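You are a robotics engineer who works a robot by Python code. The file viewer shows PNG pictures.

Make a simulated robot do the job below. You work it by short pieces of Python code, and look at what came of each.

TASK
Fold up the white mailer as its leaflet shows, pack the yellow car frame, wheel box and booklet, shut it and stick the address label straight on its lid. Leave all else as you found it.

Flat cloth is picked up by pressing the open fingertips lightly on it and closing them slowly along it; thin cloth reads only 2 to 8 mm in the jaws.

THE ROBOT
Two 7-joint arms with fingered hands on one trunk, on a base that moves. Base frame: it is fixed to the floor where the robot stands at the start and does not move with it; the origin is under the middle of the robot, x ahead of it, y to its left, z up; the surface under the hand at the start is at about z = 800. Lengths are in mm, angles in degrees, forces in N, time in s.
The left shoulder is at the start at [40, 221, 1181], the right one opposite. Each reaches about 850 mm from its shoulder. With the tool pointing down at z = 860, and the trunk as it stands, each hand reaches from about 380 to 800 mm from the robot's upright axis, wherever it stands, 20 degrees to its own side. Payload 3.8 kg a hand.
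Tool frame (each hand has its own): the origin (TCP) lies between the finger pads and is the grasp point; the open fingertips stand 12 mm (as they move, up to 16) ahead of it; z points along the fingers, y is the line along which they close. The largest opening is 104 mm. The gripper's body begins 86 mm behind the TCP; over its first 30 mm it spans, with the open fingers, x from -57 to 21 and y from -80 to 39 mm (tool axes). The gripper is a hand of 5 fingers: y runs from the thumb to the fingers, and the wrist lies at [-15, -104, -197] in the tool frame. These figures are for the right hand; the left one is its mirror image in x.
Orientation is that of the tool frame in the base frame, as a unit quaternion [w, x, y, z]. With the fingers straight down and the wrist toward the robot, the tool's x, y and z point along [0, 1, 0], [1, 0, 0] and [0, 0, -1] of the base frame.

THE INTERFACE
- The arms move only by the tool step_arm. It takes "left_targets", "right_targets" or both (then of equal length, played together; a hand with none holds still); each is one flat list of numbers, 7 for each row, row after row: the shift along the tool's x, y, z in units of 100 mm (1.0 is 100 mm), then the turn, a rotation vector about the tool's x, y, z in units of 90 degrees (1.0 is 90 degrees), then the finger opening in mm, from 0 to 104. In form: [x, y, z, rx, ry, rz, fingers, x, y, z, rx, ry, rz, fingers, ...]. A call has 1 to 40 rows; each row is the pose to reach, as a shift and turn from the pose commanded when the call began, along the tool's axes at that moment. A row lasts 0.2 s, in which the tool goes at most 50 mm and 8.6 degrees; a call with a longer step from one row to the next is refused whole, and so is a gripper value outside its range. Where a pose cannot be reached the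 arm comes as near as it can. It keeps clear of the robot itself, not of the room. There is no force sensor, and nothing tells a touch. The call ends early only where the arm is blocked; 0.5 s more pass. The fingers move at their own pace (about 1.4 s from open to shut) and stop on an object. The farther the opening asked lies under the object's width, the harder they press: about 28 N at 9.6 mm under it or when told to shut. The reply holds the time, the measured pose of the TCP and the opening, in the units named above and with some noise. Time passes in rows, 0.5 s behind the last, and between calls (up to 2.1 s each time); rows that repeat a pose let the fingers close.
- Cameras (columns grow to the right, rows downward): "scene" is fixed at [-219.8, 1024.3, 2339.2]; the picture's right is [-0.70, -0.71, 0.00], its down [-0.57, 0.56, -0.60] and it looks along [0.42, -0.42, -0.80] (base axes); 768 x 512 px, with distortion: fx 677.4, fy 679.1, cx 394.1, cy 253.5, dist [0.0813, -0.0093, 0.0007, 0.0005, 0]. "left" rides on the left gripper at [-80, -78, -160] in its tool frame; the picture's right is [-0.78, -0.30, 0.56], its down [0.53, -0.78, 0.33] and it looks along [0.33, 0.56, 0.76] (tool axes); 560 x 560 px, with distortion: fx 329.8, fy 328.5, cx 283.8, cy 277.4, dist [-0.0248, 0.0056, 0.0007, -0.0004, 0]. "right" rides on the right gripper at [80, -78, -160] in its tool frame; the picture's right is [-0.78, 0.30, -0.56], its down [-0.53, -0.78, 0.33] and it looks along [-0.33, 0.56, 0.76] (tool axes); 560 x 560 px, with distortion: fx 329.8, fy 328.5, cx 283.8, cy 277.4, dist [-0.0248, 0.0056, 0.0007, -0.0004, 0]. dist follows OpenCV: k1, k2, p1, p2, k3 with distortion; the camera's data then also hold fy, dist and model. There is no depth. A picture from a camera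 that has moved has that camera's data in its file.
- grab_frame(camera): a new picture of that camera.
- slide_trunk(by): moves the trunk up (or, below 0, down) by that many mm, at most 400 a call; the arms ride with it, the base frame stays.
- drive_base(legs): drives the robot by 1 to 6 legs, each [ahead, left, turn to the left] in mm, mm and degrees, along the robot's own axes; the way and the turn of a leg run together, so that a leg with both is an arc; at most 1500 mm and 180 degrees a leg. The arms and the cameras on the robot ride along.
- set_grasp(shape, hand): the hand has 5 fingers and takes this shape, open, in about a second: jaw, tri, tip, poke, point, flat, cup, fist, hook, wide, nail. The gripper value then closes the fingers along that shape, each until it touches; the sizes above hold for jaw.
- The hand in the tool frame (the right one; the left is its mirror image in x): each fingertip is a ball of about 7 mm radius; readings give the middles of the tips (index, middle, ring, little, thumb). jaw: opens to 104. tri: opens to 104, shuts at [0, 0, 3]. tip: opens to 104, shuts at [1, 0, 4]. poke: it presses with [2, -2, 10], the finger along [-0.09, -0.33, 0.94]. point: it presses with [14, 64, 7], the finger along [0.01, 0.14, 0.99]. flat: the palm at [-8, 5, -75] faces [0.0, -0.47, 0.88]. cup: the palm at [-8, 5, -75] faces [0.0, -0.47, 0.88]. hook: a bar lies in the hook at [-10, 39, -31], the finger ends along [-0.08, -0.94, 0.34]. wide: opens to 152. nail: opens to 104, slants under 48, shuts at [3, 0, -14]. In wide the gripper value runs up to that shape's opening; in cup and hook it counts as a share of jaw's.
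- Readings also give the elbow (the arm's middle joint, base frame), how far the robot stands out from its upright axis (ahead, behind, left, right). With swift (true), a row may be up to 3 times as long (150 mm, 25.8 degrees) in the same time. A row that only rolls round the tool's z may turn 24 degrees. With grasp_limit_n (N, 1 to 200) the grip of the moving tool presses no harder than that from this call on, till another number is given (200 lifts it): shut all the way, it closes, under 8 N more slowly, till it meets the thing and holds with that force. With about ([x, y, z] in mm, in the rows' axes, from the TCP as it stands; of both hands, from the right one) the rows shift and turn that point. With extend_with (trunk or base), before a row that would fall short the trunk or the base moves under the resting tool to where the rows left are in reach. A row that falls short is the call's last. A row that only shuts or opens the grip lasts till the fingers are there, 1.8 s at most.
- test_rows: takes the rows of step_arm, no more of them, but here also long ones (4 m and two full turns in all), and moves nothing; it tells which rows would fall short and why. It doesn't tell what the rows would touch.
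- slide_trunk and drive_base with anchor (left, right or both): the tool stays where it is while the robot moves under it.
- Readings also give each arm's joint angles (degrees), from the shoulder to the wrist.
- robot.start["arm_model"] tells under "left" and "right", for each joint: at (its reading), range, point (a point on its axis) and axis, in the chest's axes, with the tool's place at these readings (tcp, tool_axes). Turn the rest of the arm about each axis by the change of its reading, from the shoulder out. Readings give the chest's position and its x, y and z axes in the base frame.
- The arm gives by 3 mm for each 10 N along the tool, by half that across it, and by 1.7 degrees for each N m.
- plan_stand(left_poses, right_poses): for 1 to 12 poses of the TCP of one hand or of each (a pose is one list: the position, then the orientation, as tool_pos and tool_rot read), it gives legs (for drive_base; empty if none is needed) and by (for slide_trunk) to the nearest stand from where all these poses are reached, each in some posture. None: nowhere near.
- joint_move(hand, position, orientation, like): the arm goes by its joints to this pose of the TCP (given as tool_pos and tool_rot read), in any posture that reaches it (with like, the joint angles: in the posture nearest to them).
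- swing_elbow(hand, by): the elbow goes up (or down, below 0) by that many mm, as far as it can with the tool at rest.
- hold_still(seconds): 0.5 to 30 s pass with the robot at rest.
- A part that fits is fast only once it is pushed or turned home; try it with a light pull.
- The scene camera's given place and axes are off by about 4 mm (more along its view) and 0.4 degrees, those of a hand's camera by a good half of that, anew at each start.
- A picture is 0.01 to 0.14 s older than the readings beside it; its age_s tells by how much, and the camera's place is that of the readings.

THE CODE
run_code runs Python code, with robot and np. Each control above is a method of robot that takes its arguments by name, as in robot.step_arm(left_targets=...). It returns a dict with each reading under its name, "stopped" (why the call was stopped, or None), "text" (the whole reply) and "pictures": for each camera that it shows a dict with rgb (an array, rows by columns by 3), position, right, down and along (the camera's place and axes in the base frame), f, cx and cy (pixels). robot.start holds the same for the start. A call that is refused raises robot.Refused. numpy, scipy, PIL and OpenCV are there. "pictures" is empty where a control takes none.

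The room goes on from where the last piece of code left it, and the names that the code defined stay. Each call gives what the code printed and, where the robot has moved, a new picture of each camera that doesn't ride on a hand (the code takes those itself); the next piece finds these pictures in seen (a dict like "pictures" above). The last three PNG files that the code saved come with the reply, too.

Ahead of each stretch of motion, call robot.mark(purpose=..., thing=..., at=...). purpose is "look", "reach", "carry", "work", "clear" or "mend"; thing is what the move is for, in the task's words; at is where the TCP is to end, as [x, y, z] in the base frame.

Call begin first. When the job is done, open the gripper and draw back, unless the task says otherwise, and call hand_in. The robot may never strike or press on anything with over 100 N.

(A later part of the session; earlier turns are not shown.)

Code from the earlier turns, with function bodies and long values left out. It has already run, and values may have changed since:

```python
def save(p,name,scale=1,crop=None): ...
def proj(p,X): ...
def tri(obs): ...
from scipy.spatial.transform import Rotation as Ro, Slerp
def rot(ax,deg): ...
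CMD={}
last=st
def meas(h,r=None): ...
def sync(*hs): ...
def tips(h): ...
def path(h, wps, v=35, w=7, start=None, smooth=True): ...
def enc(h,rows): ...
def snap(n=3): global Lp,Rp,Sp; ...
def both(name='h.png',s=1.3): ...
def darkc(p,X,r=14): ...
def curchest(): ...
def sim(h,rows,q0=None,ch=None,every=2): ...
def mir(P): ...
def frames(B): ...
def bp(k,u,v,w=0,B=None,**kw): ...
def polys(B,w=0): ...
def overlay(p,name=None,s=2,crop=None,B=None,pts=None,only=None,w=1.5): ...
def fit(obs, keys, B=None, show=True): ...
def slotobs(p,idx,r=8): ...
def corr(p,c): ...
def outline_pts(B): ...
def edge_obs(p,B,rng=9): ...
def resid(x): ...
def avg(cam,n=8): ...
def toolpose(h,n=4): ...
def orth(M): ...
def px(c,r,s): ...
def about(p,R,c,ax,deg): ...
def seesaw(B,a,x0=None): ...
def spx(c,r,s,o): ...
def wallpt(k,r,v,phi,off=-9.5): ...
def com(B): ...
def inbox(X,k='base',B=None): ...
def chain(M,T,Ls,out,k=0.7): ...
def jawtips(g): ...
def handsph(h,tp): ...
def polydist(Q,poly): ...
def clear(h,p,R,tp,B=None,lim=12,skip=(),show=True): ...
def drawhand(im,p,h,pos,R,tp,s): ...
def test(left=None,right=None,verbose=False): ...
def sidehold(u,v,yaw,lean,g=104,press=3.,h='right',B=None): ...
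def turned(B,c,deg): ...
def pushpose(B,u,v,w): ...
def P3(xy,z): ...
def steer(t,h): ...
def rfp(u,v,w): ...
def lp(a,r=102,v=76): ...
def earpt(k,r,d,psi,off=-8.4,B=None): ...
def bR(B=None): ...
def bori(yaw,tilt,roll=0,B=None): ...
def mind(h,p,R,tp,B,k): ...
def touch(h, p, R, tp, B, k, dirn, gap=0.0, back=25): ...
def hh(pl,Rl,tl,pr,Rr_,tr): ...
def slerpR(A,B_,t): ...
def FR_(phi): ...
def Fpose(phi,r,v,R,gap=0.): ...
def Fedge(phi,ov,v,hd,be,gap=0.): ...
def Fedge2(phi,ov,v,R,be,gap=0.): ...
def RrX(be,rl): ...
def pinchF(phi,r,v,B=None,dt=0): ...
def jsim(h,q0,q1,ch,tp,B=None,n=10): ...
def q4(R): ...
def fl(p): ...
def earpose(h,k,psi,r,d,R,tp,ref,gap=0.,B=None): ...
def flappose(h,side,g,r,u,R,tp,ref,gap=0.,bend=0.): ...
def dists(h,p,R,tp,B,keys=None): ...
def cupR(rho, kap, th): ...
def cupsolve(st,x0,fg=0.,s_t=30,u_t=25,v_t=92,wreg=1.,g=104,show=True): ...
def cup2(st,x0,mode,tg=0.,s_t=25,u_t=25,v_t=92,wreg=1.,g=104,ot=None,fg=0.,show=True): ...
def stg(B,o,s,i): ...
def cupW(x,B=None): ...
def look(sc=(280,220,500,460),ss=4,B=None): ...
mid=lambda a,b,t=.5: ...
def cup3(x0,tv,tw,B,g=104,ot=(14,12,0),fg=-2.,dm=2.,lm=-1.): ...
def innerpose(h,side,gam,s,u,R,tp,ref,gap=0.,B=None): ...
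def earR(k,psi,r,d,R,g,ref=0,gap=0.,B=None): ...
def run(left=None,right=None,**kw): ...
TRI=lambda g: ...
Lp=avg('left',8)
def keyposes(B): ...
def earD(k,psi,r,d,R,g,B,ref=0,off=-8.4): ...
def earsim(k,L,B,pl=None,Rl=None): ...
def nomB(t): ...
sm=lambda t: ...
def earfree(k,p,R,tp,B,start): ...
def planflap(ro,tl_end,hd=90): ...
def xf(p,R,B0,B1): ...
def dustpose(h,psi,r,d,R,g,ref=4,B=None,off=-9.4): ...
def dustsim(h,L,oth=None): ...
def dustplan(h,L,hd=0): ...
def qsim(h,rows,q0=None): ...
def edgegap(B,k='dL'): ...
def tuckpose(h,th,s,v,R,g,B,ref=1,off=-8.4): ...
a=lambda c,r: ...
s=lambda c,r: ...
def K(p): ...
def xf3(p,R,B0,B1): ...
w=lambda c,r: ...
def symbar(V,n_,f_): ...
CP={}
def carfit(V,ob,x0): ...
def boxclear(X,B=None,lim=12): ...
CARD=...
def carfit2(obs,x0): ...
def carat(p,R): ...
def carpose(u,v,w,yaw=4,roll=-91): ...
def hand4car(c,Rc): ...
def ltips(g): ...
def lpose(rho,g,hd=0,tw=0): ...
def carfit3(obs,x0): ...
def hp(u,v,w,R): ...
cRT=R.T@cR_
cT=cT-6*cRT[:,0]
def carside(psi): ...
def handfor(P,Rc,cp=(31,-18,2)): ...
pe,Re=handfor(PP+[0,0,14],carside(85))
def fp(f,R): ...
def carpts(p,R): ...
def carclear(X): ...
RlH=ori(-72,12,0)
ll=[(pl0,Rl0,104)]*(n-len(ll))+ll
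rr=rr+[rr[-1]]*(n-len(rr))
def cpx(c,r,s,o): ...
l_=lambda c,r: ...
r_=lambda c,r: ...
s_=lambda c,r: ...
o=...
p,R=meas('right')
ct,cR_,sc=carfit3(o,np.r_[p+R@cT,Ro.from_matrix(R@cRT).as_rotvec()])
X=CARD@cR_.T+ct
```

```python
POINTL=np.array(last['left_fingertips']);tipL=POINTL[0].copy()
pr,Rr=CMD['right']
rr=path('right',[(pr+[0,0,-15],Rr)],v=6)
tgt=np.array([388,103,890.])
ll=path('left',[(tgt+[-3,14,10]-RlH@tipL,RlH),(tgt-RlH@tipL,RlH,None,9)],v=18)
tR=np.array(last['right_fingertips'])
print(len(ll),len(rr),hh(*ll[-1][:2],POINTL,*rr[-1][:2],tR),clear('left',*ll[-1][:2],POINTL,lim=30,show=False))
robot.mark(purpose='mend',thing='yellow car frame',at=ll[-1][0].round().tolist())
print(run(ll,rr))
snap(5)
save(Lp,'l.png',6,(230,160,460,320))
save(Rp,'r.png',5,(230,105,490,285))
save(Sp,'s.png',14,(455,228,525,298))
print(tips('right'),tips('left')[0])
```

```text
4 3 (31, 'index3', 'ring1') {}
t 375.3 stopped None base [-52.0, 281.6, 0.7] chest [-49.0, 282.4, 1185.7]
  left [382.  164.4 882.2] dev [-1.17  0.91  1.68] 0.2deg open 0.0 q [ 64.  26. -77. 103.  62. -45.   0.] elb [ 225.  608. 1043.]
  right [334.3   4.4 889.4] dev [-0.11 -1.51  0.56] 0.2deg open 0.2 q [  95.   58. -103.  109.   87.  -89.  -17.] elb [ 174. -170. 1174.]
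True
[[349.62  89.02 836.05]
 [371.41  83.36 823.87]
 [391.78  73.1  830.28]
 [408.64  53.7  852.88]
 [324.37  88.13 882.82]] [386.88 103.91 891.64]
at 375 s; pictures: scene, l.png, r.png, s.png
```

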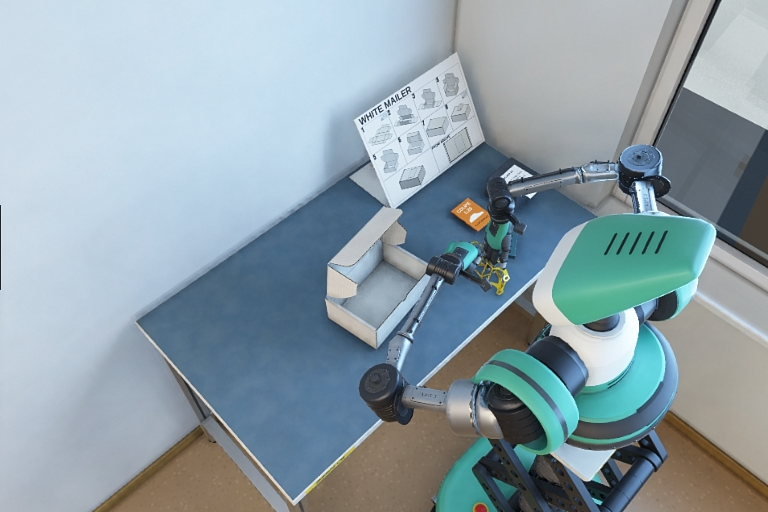

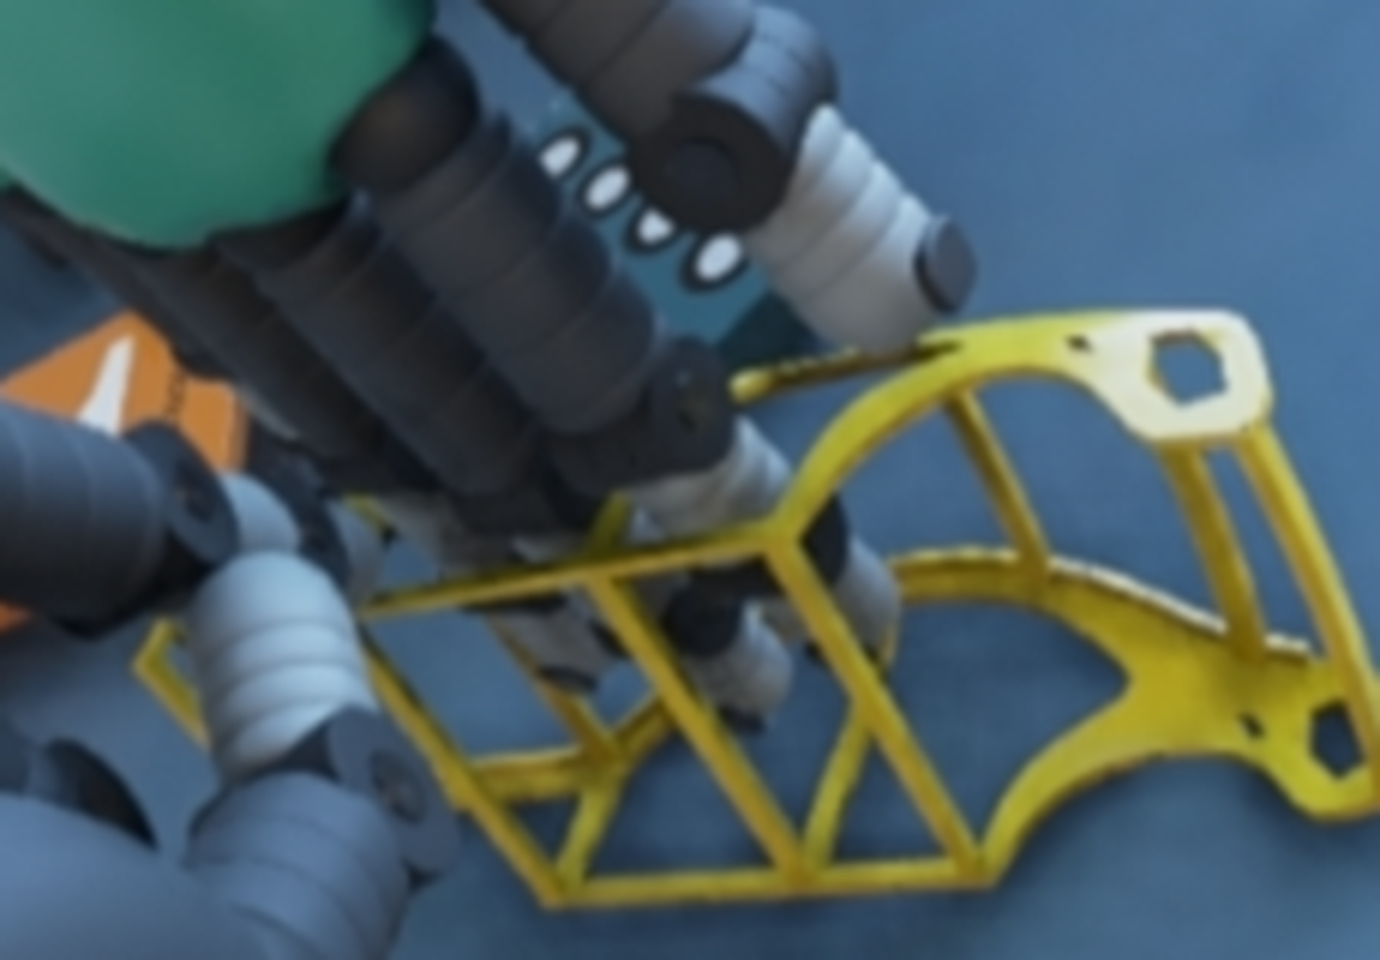

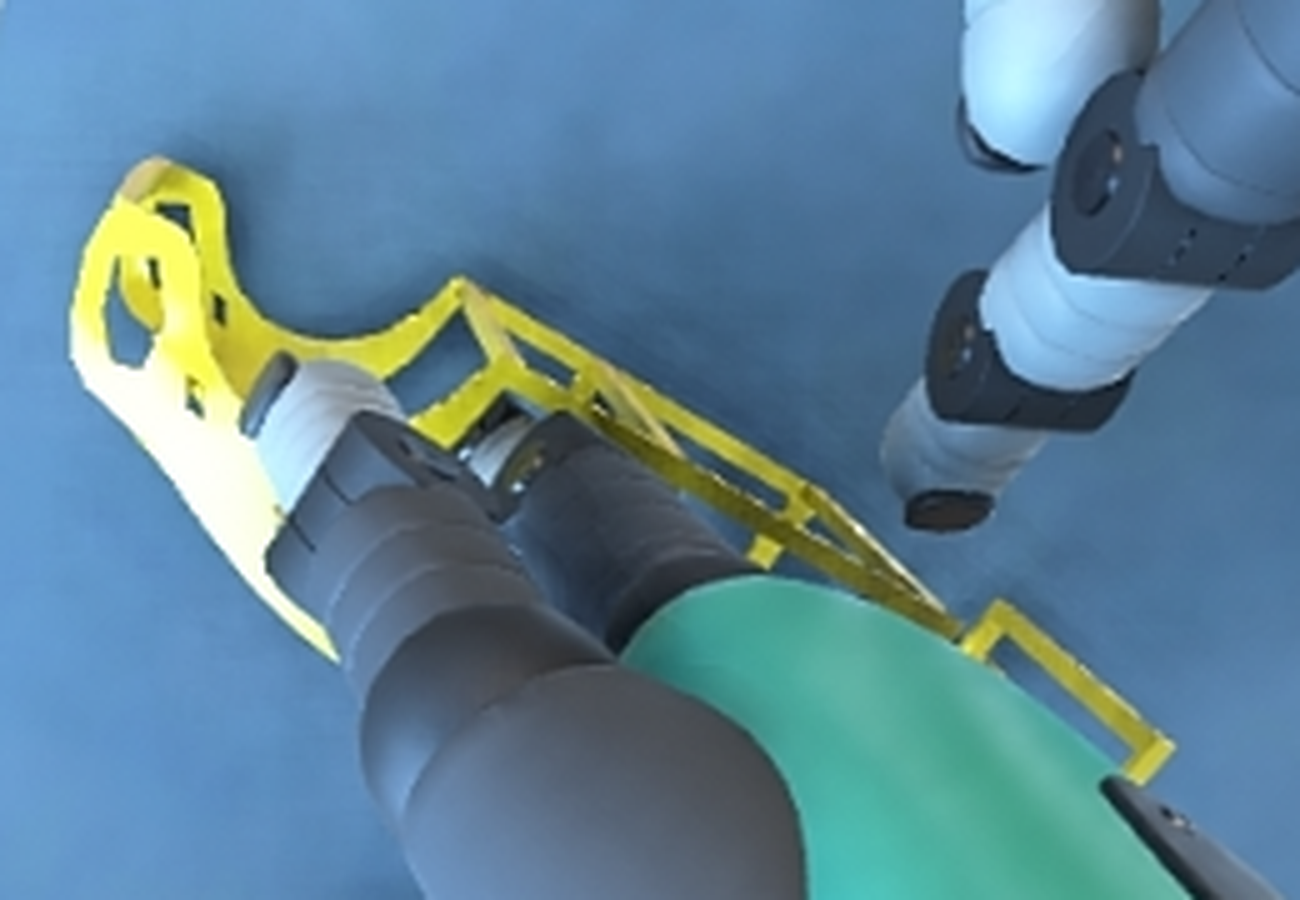

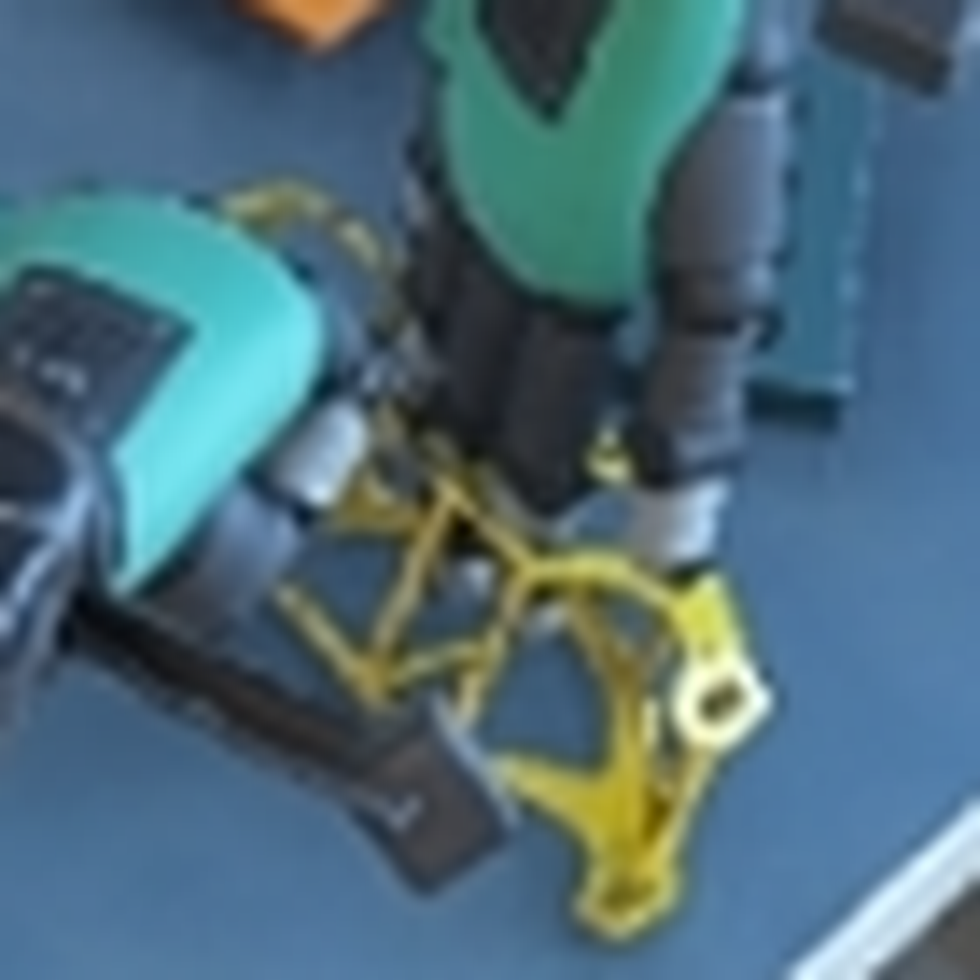

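```python
l_=lambda c,r:cpx(c,r,6,(230,160));r_=lambda c,r:cpx(c,r,5,(230,105))
o=[(Lp,'sillRF',l_(780,535)),(Lp,'BbotF',l_(595,572)),(Lp,'sillR',l_(980,872)),(Lp,'Bbot',l_(805,878)),(Lp,'sillF',l_(555,895)),
(Rp,'sillRF',r_(508,378)),(Rp,'sillR',r_(462,288)),(Rp,'sillF',r_(812,492)),(Rp,'Bbot',r_(590,378)),(Rp,'sillFF',r_(950,632)),(Rp,'noseF',r_(1165,748)),(Rp,'noseN',r_(1000,610)),
(Sp,'sillRF',s_(525,575)),(Sp,'Bbot',s_(372,688)),(Sp,'BbotF',s_(445,490))]
ct,cR_,sc=carfit3(o,np.r_[ct-[0,0,15],Ro.from_matrix(cR_).as_rotvec()])
print(ct,cR_,sc)
for k in ('sillRF','BbotF','sillFF','sillR','Bbot','sillF'):
    oo=[(V,c) for V,kk,c in o if kk==k]
    print(k,cR_@(CP[k]*sc)+ct,tri(oo) if len(oo)>1 else '')
print('tips in car',(tips('right')-ct)@cR_)
X=CARD@cR_.T+ct;print(X[:,2].min(),CARD[X[:,2].argmin()])
print('left tip',tips('left')[0],(proj(Rp,tips('left')[0])[0]-[230,105])*5,(proj(Lp,tips('left')[0])[0]-[230,160])*6)
print('tri tip',tri([(Rp,r_(935,465)),(Lp,l_(335,552))]))
```

```text
res [-0.9 -0.8 -2.8  1.1  0.1  0.1 -2.7  0.6 -1.4  2.5 -3.1 -0.8 -2.2  1.8 -0.5 -0.4  1.8 -0.1 -0.2 -2.8 -1.   1.9 -2.1  0.2  0.6 -0.5 -0.7 -0.7  0.  -0.8] scale 1.023
[370.14 101.49 834.89] [[-0.06 -0.98 -0.18]
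 [-0.18  0.19 -0.97]
 [ 0.98 -0.02 -0.19]] 1.0226717790161641
sillRF [342.69  99.48 865.21] (array([343.92,  99.55, 863.12]), [1.3, 1.1, 0.8])
BbotF [368.48  94.89 864.42] (array([364.92,  98.5 , 867.71]), [0.9, 0.9])
sillFF [407.67  87.12 867.25] 
sillR [346.37 111.12 802.98] (array([346.45, 112.46, 805.21]), [0.8, 0.8])
Bbot [371.99 106.01 804.99] (array([370.34, 105.48, 803.57]), [0.2, 0.7, 0.5])
sillF [411.36  98.95 804.04] (array([409.73,  98.38, 806.27]), [1.1, 1.1])
tips in car [[  4.61  17.82  15.47]
 [ -7.56  -4.36  19.39]
 [ -0.57 -26.42  24.45]
 [ 24.19 -47.1   35.86]
 [ 52.14  41.37  11.87]]
800.9807795593921 [-29.  70.  20.]
left tip [386.88 103.91 891.64] [941.8  452.46] [307.51 566.45]
tri tip (array([385.29, 102.25, 891.15]), [1.2, 1.2])
at 375 s; pictures: none, as the robot has not moved
```

```python
t1=np.array([390,93.,880]);t2=np.array([390,93.,868])
ll=path('left',[(t1-RlH@tipL,RlH),(t2-RlH@tipL,RlH,None,5)],v=8)
robot.mark(purpose='mend',thing='yellow car frame',at=ll[-1][0].round().tolist())
print(run(ll,None))
snap(5)
save(Lp,'l.png',6,(230,160,460,320))
save(Rp,'r.png',5,(230,105,490,285))
print(tips('right'),tips('left')[0],last['left_fingertips'][0])
```

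```text
t 376.8 stopped None base [-52.0, 281.7, 0.7] chest [-49.3, 282.7, 1185.8]
  left [384.1 153.7 860.1] dev [-1.07  0.21  1.58] 0.4deg open 0.0 q [ 63.  24. -78.  99.  60. -43.  -1.] elb [ 222.  599. 1033.]
  right [334.3   4.8 889.6] dev [-0.11 -1.11  0.76] 0.2deg open 0.2 q [  95.   58. -103.  109.   87.  -89.  -17.] elb [ 174. -170. 1174.]
True
[[349.92  88.55 837.36]
 [369.36  78.68 824.92]
 [390.33  71.49 831.64]
 [409.41  54.76 852.04]
 [324.29  88.52 883.04]] [389.19  93.87 871.76] [-13.7, 59.6, 1.2]
at 377 s; pictures: scene, l.png, r.png
```

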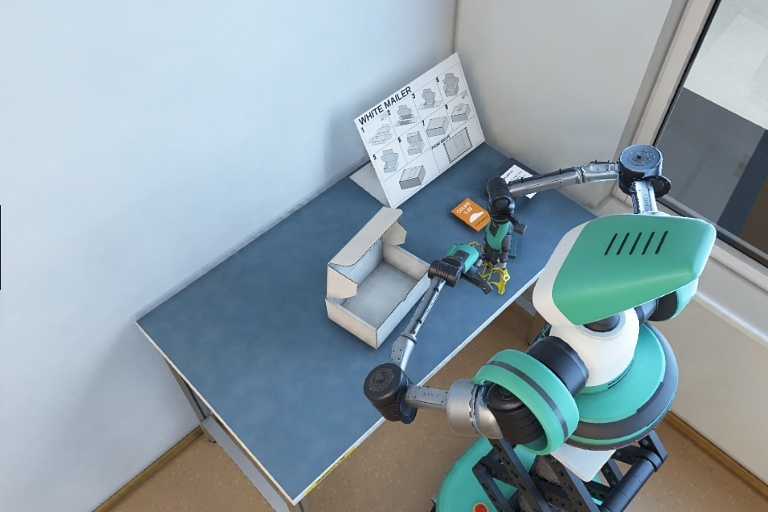

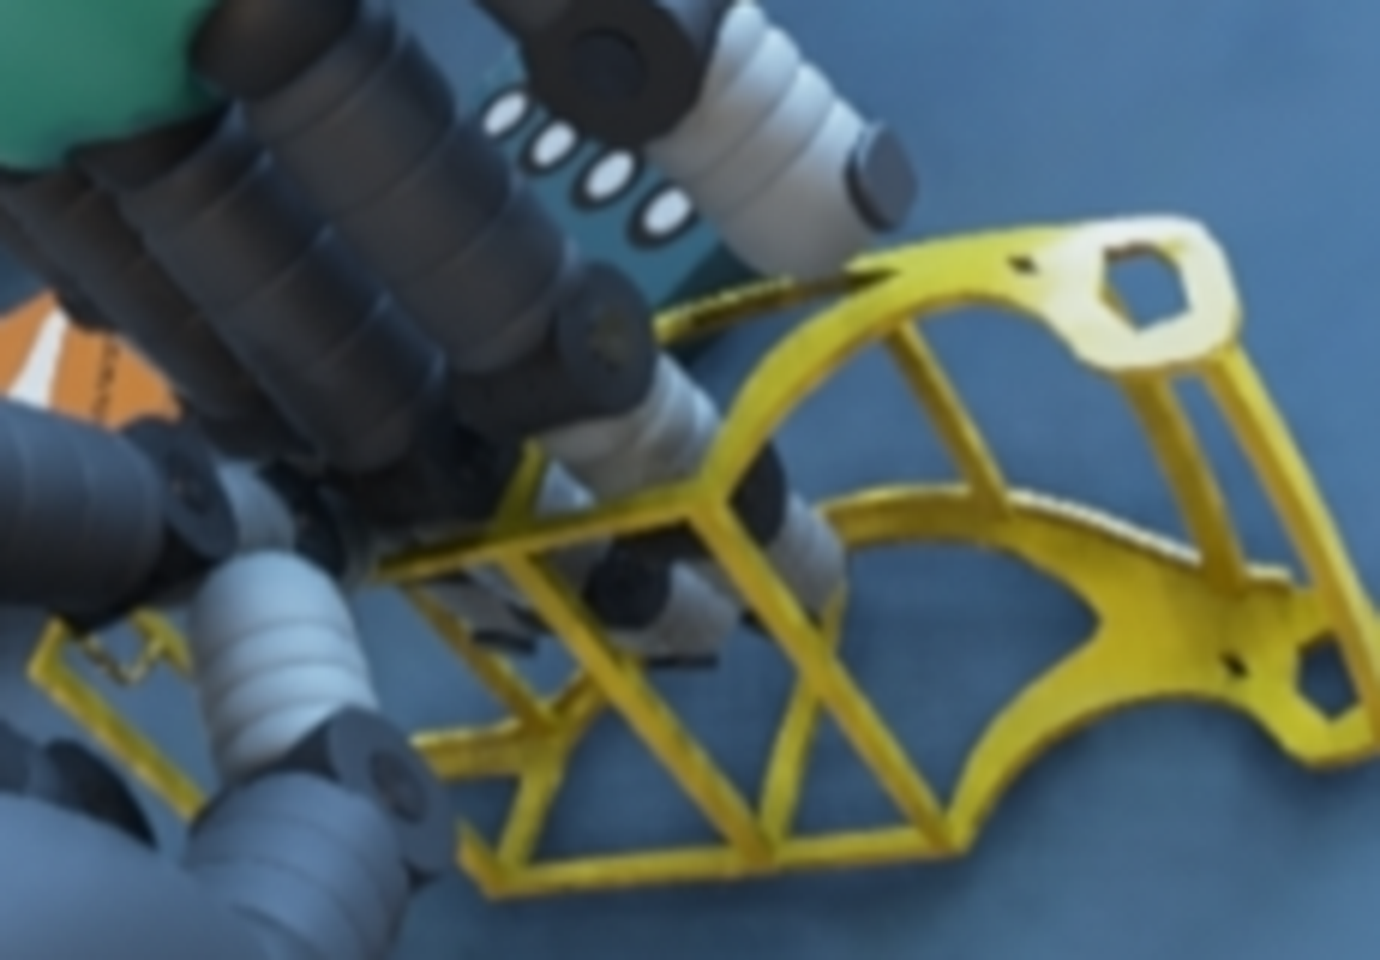

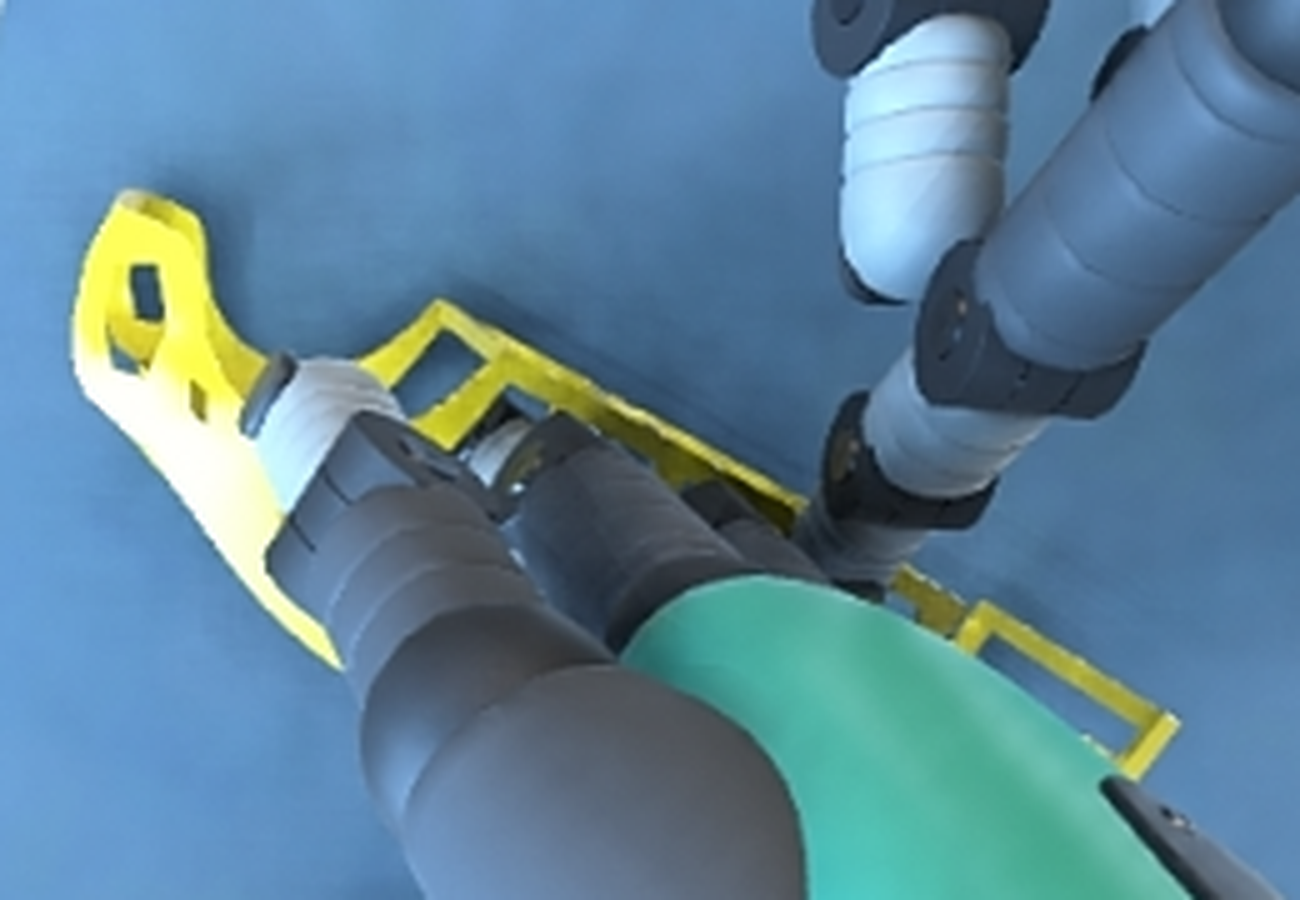

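```python
pl,Rl=CMD['left'];pr,Rr=CMD['right']
ll=path('left',[(pl+[0,0,-3],Rl)],v=3)
rr=[(pr,Rr,104)]+path('right',[(pr+np.array([-.05,-.03,1])*14,Rr)],v=3.5)
robot.mark(purpose='mend',thing='yellow car frame',at=rr[-1][0].round().tolist())
print(run(ll,rr))
snap(4)
save(Lp,'l.png',6,(230,160,460,320))
save(Rp,'r.png',5,(230,105,490,285))
print(tips('right'),tips('left')[0],last['left_fingertips'][0],last['right_fingertips'])
```

```text
t 378.5 stopped None base [-52.0, 281.6, 0.7] chest [-48.9, 282.3, 1185.7]
  left [383.9 154.8 856.5] dev [-1.27  1.31  0.98] 0.4deg open 96.4 q [ 62.  24. -78.  99.  60. -43.  -1.] elb [ 225.  597. 1030.]
  right [332.3   6.4 902.8] dev [-1.41  0.91 -0.04] 0.3deg open 0.2 q [  96.   59. -102.  110.   88.  -91.  -17.] elb [ 169. -172. 1174.]
True
[[348.6   89.38 849.72]
 [369.97  85.32 836.46]
 [389.72  73.69 843.45]
 [407.09  56.41 866.22]
 [322.52  90.14 896.19]] [388.91  92.53 870.24] [-14.5, 62.3, -0.6] [[10.9, 96.2, -24.4], [-11.6, 107.3, -20.0], [-33.5, 98.3, -23.7], [-53.8, 73.6, -33.5], [39.7, 57.7, -47.4]]
at 379 s; pictures: scene, l.png, r.png
```

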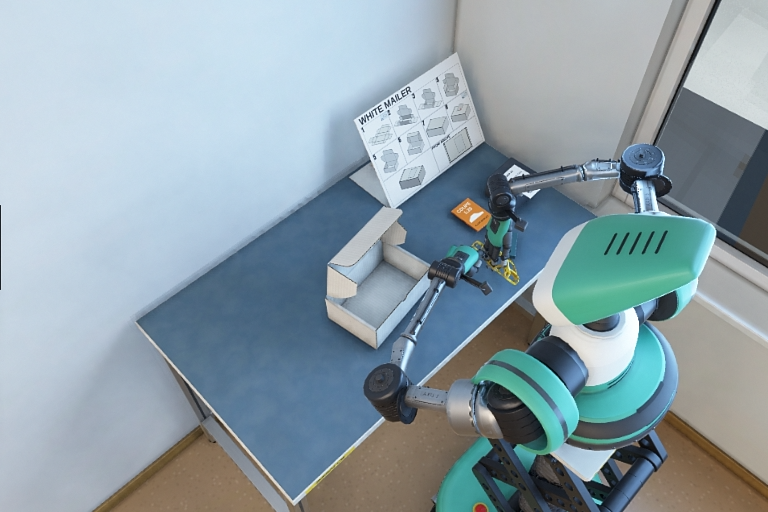

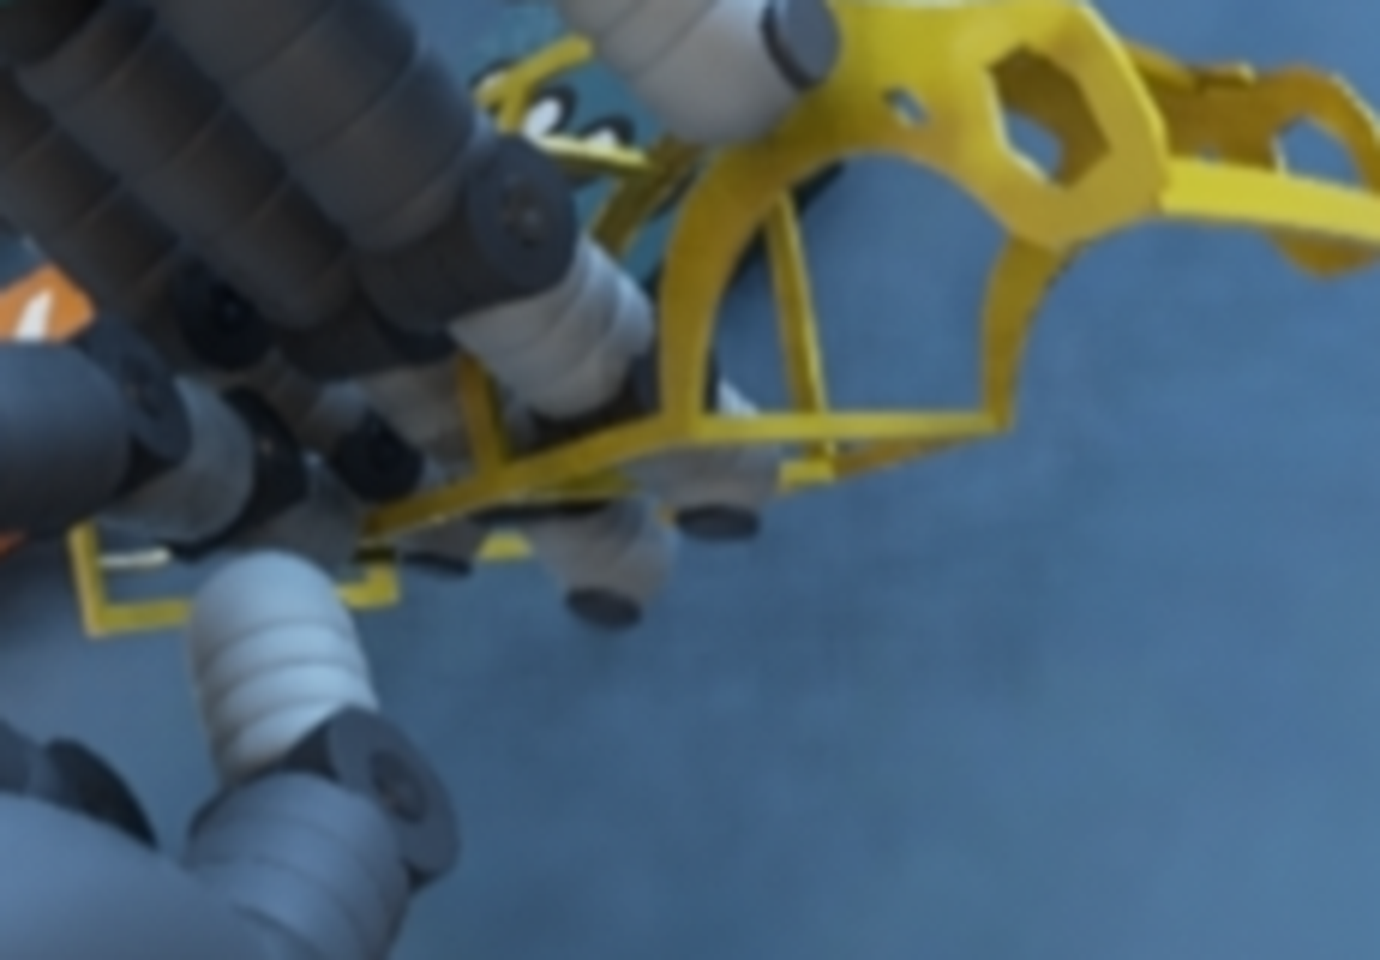

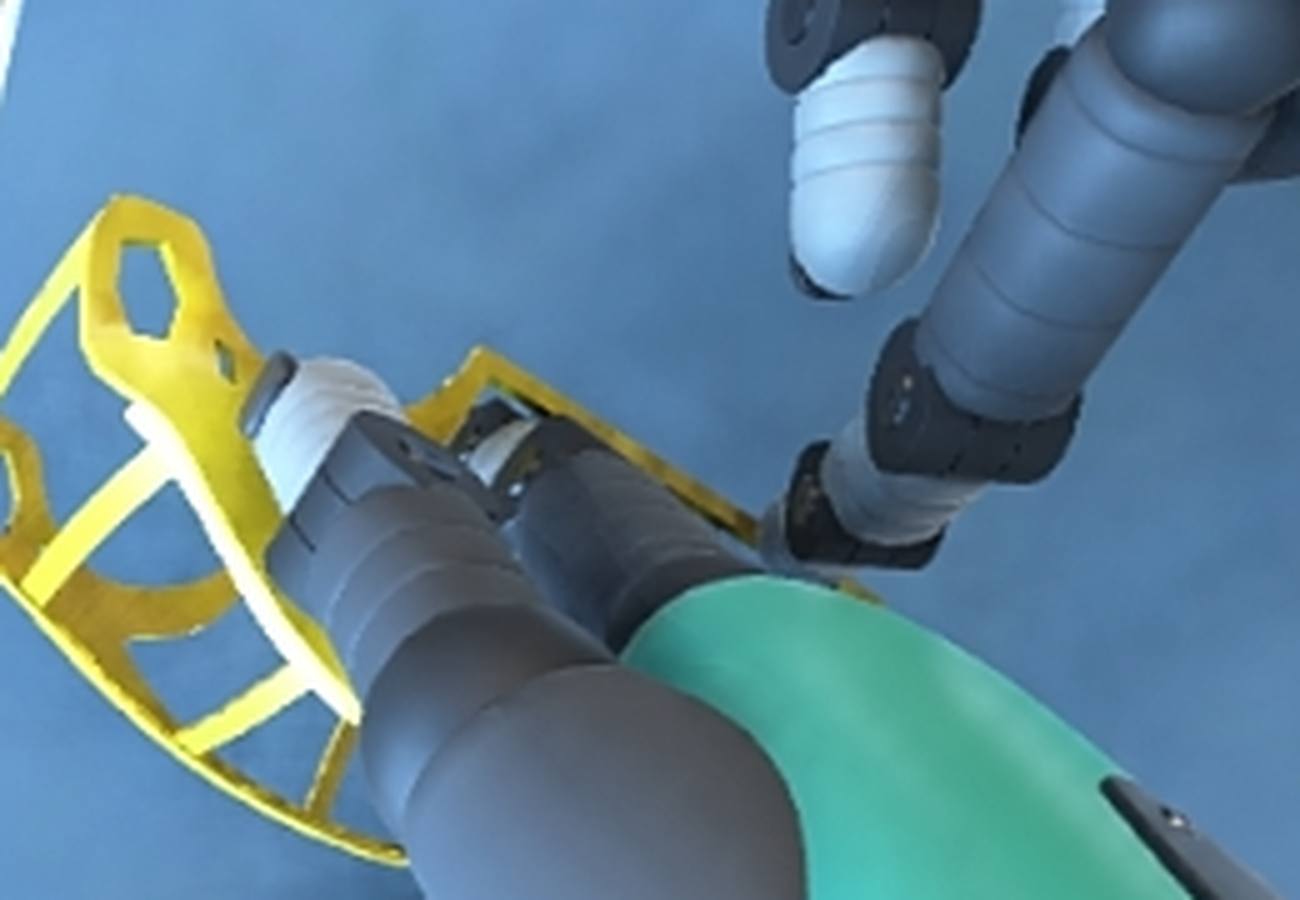

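```python
snap(6)
save(Lp,'l.png',5,(220,110,520,310))
save(Rp,'r.png',4,(180,105,490,345))
save(Sp,'s.png',14,(455,222,535,298))
print(tips('right'),tips('left')[0],last['left_fingertips'][0])
```

```text
[[348.6   89.38 849.72]
 [369.97  85.32 836.46]
 [389.72  73.69 843.45]
 [407.09  56.41 866.22]
 [322.52  90.14 896.19]] [388.91  92.53 870.24] [-14.5, 62.3, -0.6]
at 379 s; pictures: l.png, r.png, s.png
```

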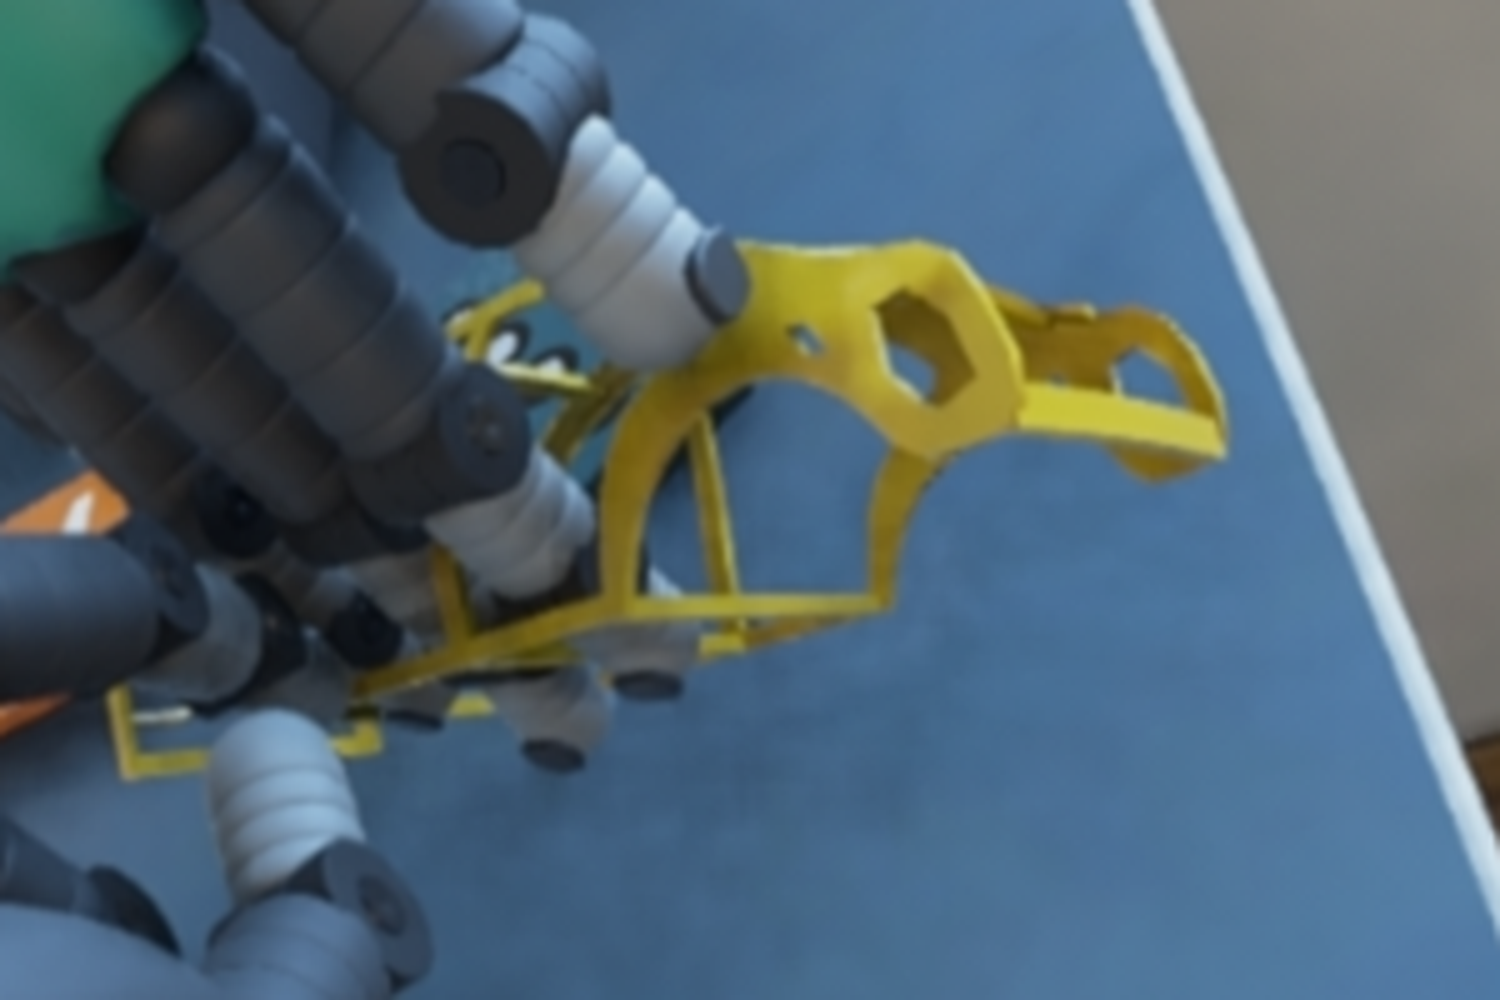

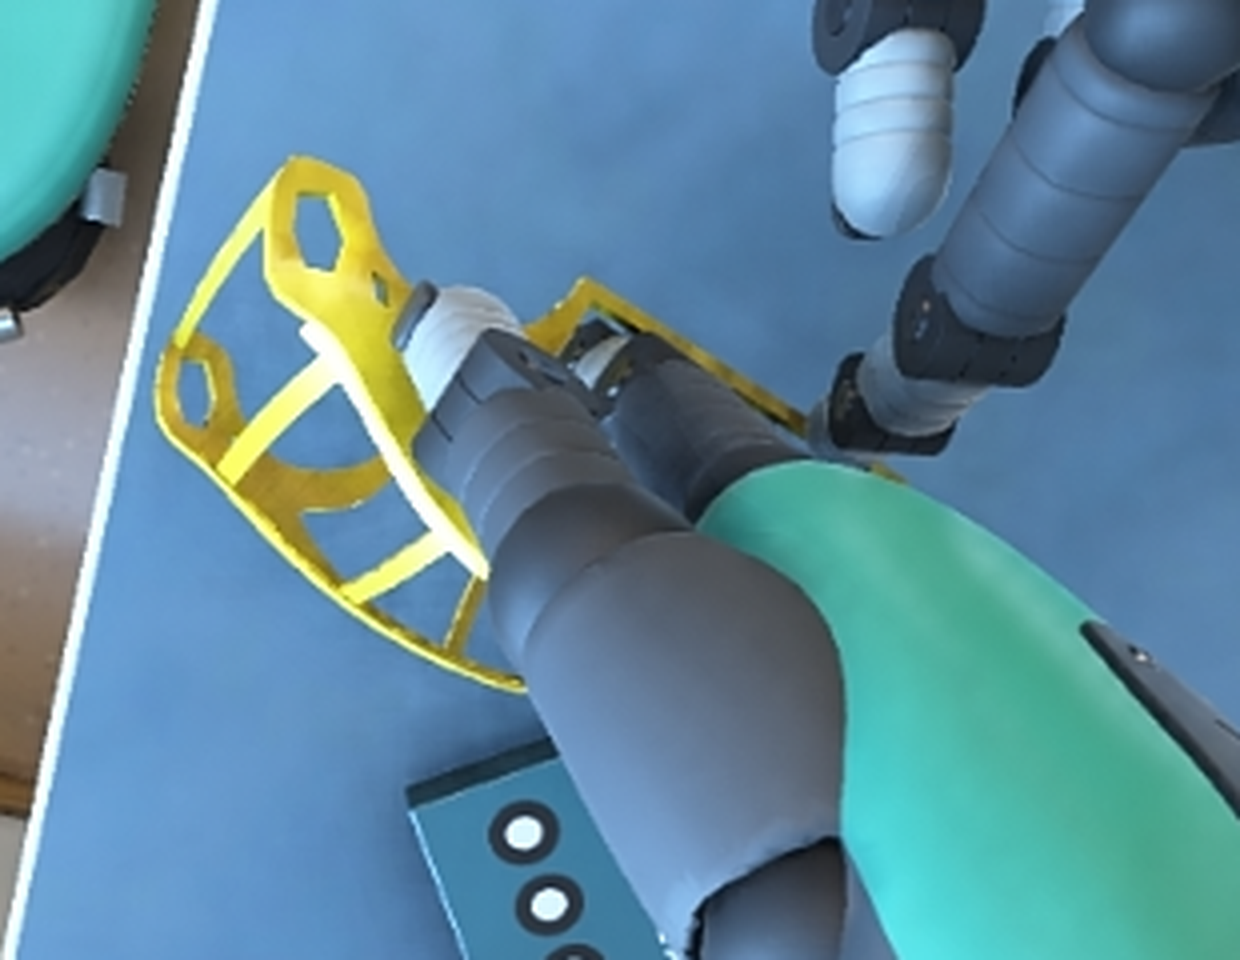

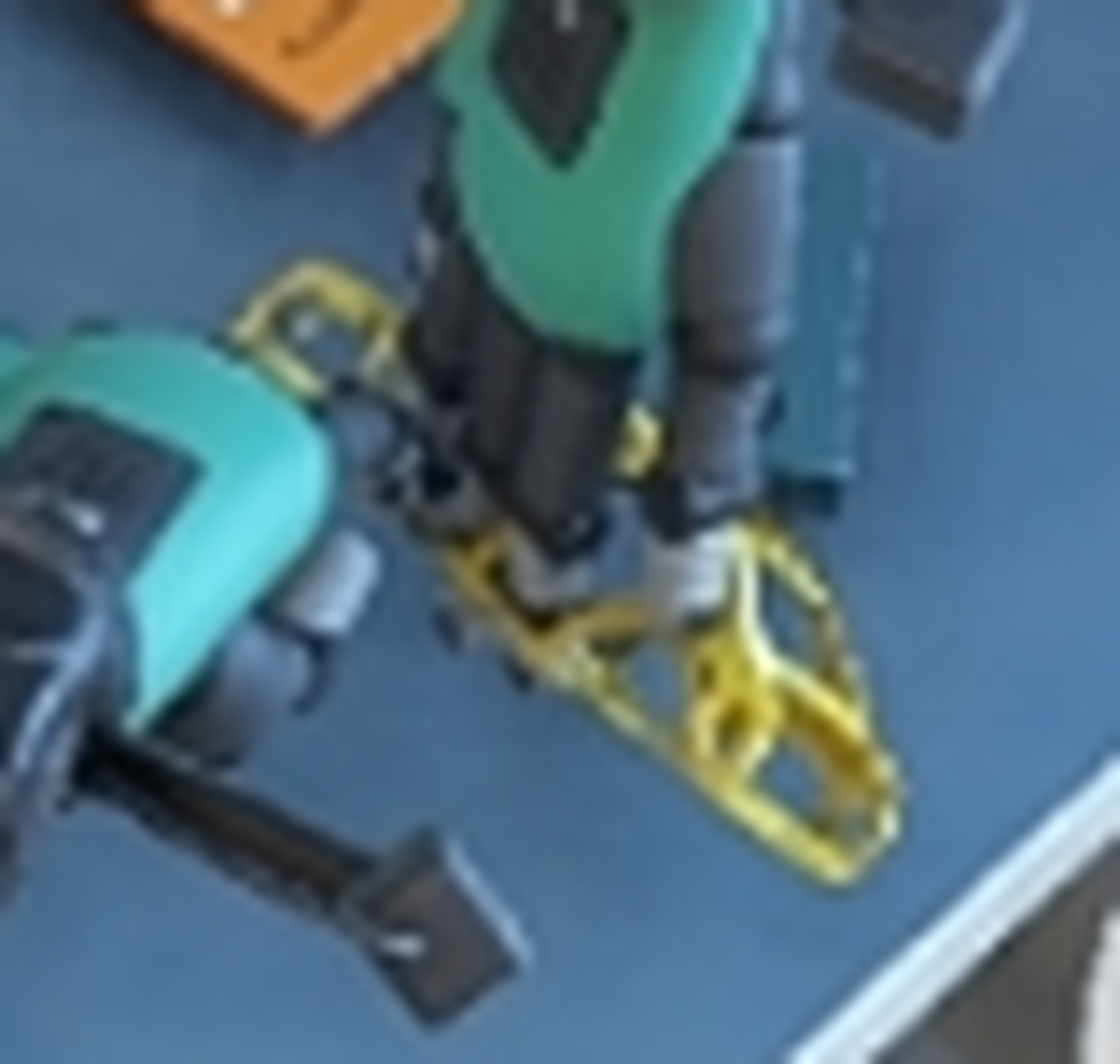

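```python
ct0,cR0=ct.copy(),cR_.copy()
l_=lambda c,r:cpx(c,r,5,(220,110));r_=lambda c,r:cpx(c,r,4,(180,105))
o=[(Lp,'sillRF',l_(615,608)),(Lp,'BbotF',l_(462,645)),(Lp,'sillR',l_(880,603)),(Lp,'Bbot',l_(740,637)),(Lp,'tailF',l_(1020,415)),(Lp,'tailN',l_(1222,445)),(Lp,'noseF',l_(128,770)),(Lp,'noseN',l_(378,745)),
(Rp,'sillRF',r_(582,287)),(Rp,'tailF',r_(290,165)),(Rp,'tailN',r_(180,342)),(Rp,'bootF',r_(330,365)),(Rp,'bootN',r_(228,478)),(Rp,'rrF',r_(450,540)),(Rp,'rrN',r_(350,598)),(Rp,'Btop',r_(450,655))]
Rg=rot(cR0[:,1],-50)@cR0
res=[]
for sg in (1,-1):
    Rg=rot(cR0[:,1],50*sg)@cR0
    res.append(carfit3(o,np.r_[ct0+[0,-20,10],Ro.from_matrix(Rg).as_rotvec()]))
ct,cR_,sc=res[0]
print(res)
for k in CP: print(k,(cR_@(CP[k]*sc)+ct).round(1),end='; ')
print('\ntips in car',(tips('right')-ct)@cR_, (tips('left')[0]-ct)@cR_)
X=CARD@cR_.T+ct;print(X[:,2].min(),CARD[X[:,2].argmin()])
```

```text
res [ 0.8 -2.   1.2  2.7  0.2 -2.2 -2.9  1.2 -1.2  0.6 -0.1  0.7 -0.9  0.2  1.1 -0.4 -0.9  1.9 -0.4 -1.4 -1.8 -1.7  0.3  1.7  0.6  0.1 -1.  -0.9 -1.  -0.6  2.
  0.4] scale 1.015
res [ 0.8 -2.   1.2  2.7  0.2 -2.2 -2.9  1.2 -1.2  0.6 -0.1  0.7 -0.9  0.2  1.1 -0.4 -0.9  1.9 -0.4 -1.4 -1.8 -1.7  0.3  1.7  0.6  0.1 -1.  -0.9 -1.  -0.6  2.
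  0.4] scale 1.015
[(array([359.08,  78.29, 838.27]), array([[ 0.24, -0.97, -0.08],
       [ 0.53,  0.2 , -0.82],
       [ 0.81,  0.15,  0.57]]), np.float64(1.0147569178819684)), (array([359.08,  78.29, 838.27]), array([[ 0.24, -0.97, -0.08],
       [ 0.53,  0.2 , -0.82],
       [ 0.81,  0.15,  0.57]]), np.float64(1.0147569183063383))]
rrN [320.6  40.3 852. ]; rrF [330.1  59.8 881.7]; bootN [296.3  54.  844. ]; bootF [307.2  78.9 881.7]; frN [354.2  33.1 847.3]; frF [368.7  50.9 875.4]; sillR [326.7  65.8 817.2]; Bbot [352.1  61.3 814.4]; sillF [390.   52.3 806.9]; Btop [344.   33.1 846.5]; front [423.1  27.7 813.8]; sillRF [341.6  99.5 868.2]; BbotF [366.4  93.5 863.2]; sillFF [405.3  86.5 858.7]; BtopF [354.1  55.6 880.7]; noseF [440.6  75.6 853.6]; tailF [294.1 105.7 875.6]; noseN [426.1  43.1 804.3]; tailN [280.1  74.2 827.8]; 
tips in car [[ 12.73  14.1   -1.75]
 [  4.89  -9.39  -7.7 ]
 [  9.03 -29.81   4.15]
 [ 22.39 -46.68  29.74]
 [ 44.62  46.49  26.09]] [ 40.63 -21.18   3.91]
804.7682631643903 [-30. -76.   4.]
at 379 s; pictures: none, as the robot has not moved
```

```python
pl,Rl=CMD['left'];pr,Rr=CMD['right']
ll=path('left',[(pl+[0,-2,-2],Rl)],v=1.5)
rr=path('right',[(pr+np.array([-.05,0.0,1])*9,Rr)],v=3)
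robot.mark(purpose='mend',thing='yellow car frame',at=rr[-1][0].round().tolist())
print(run(ll,rr))
snap(4)
save(Lp,'l.png',5,(220,110,520,310))
save(Rp,'r.png',4,(180,105,490,345))
save(Sp,'s.png',14,(455,222,535,298))
print(tips('right'),tips('left')[0],last['left_fingertips'][0],last['right_fingertips'])
```

```text
t 379.9 stopped None base [-52.0, 281.6, 0.7] chest [-49.0, 282.4, 1185.7]
  left [384.2 154.3 856.1] dev [-0.97  2.81  2.58] 0.6deg open 96.4 q [ 62.  24. -78.  99.  60. -42.  -1.] elb [ 222.  598. 1032.]
  right [331.7   3.2 910.3] dev [-1.56 -2.29 -1.54] 1.1deg open 0.2 q [  97.   59. -101.  110.   89.  -92.  -17.] elb [ 171. -173. 1177.]
True
[[346.43  86.84 855.03]
 [369.78  80.67 844.41]
 [389.46  74.34 850.33]
 [410.56  56.75 874.67]
 [322.1   86.86 902.48]] [392.09  93.68 868.43] [-11.4, 61.3, 0.9] [[12.5, 97.5, -24.6], [-12.4, 105.7, -21.6], [-32.3, 100.8, -28.1], [-55.9, 75.2, -39.7], [39.7, 57.7, -47.4]]
at 380 s; pictures: scene, l.png, r.png, s.png
```

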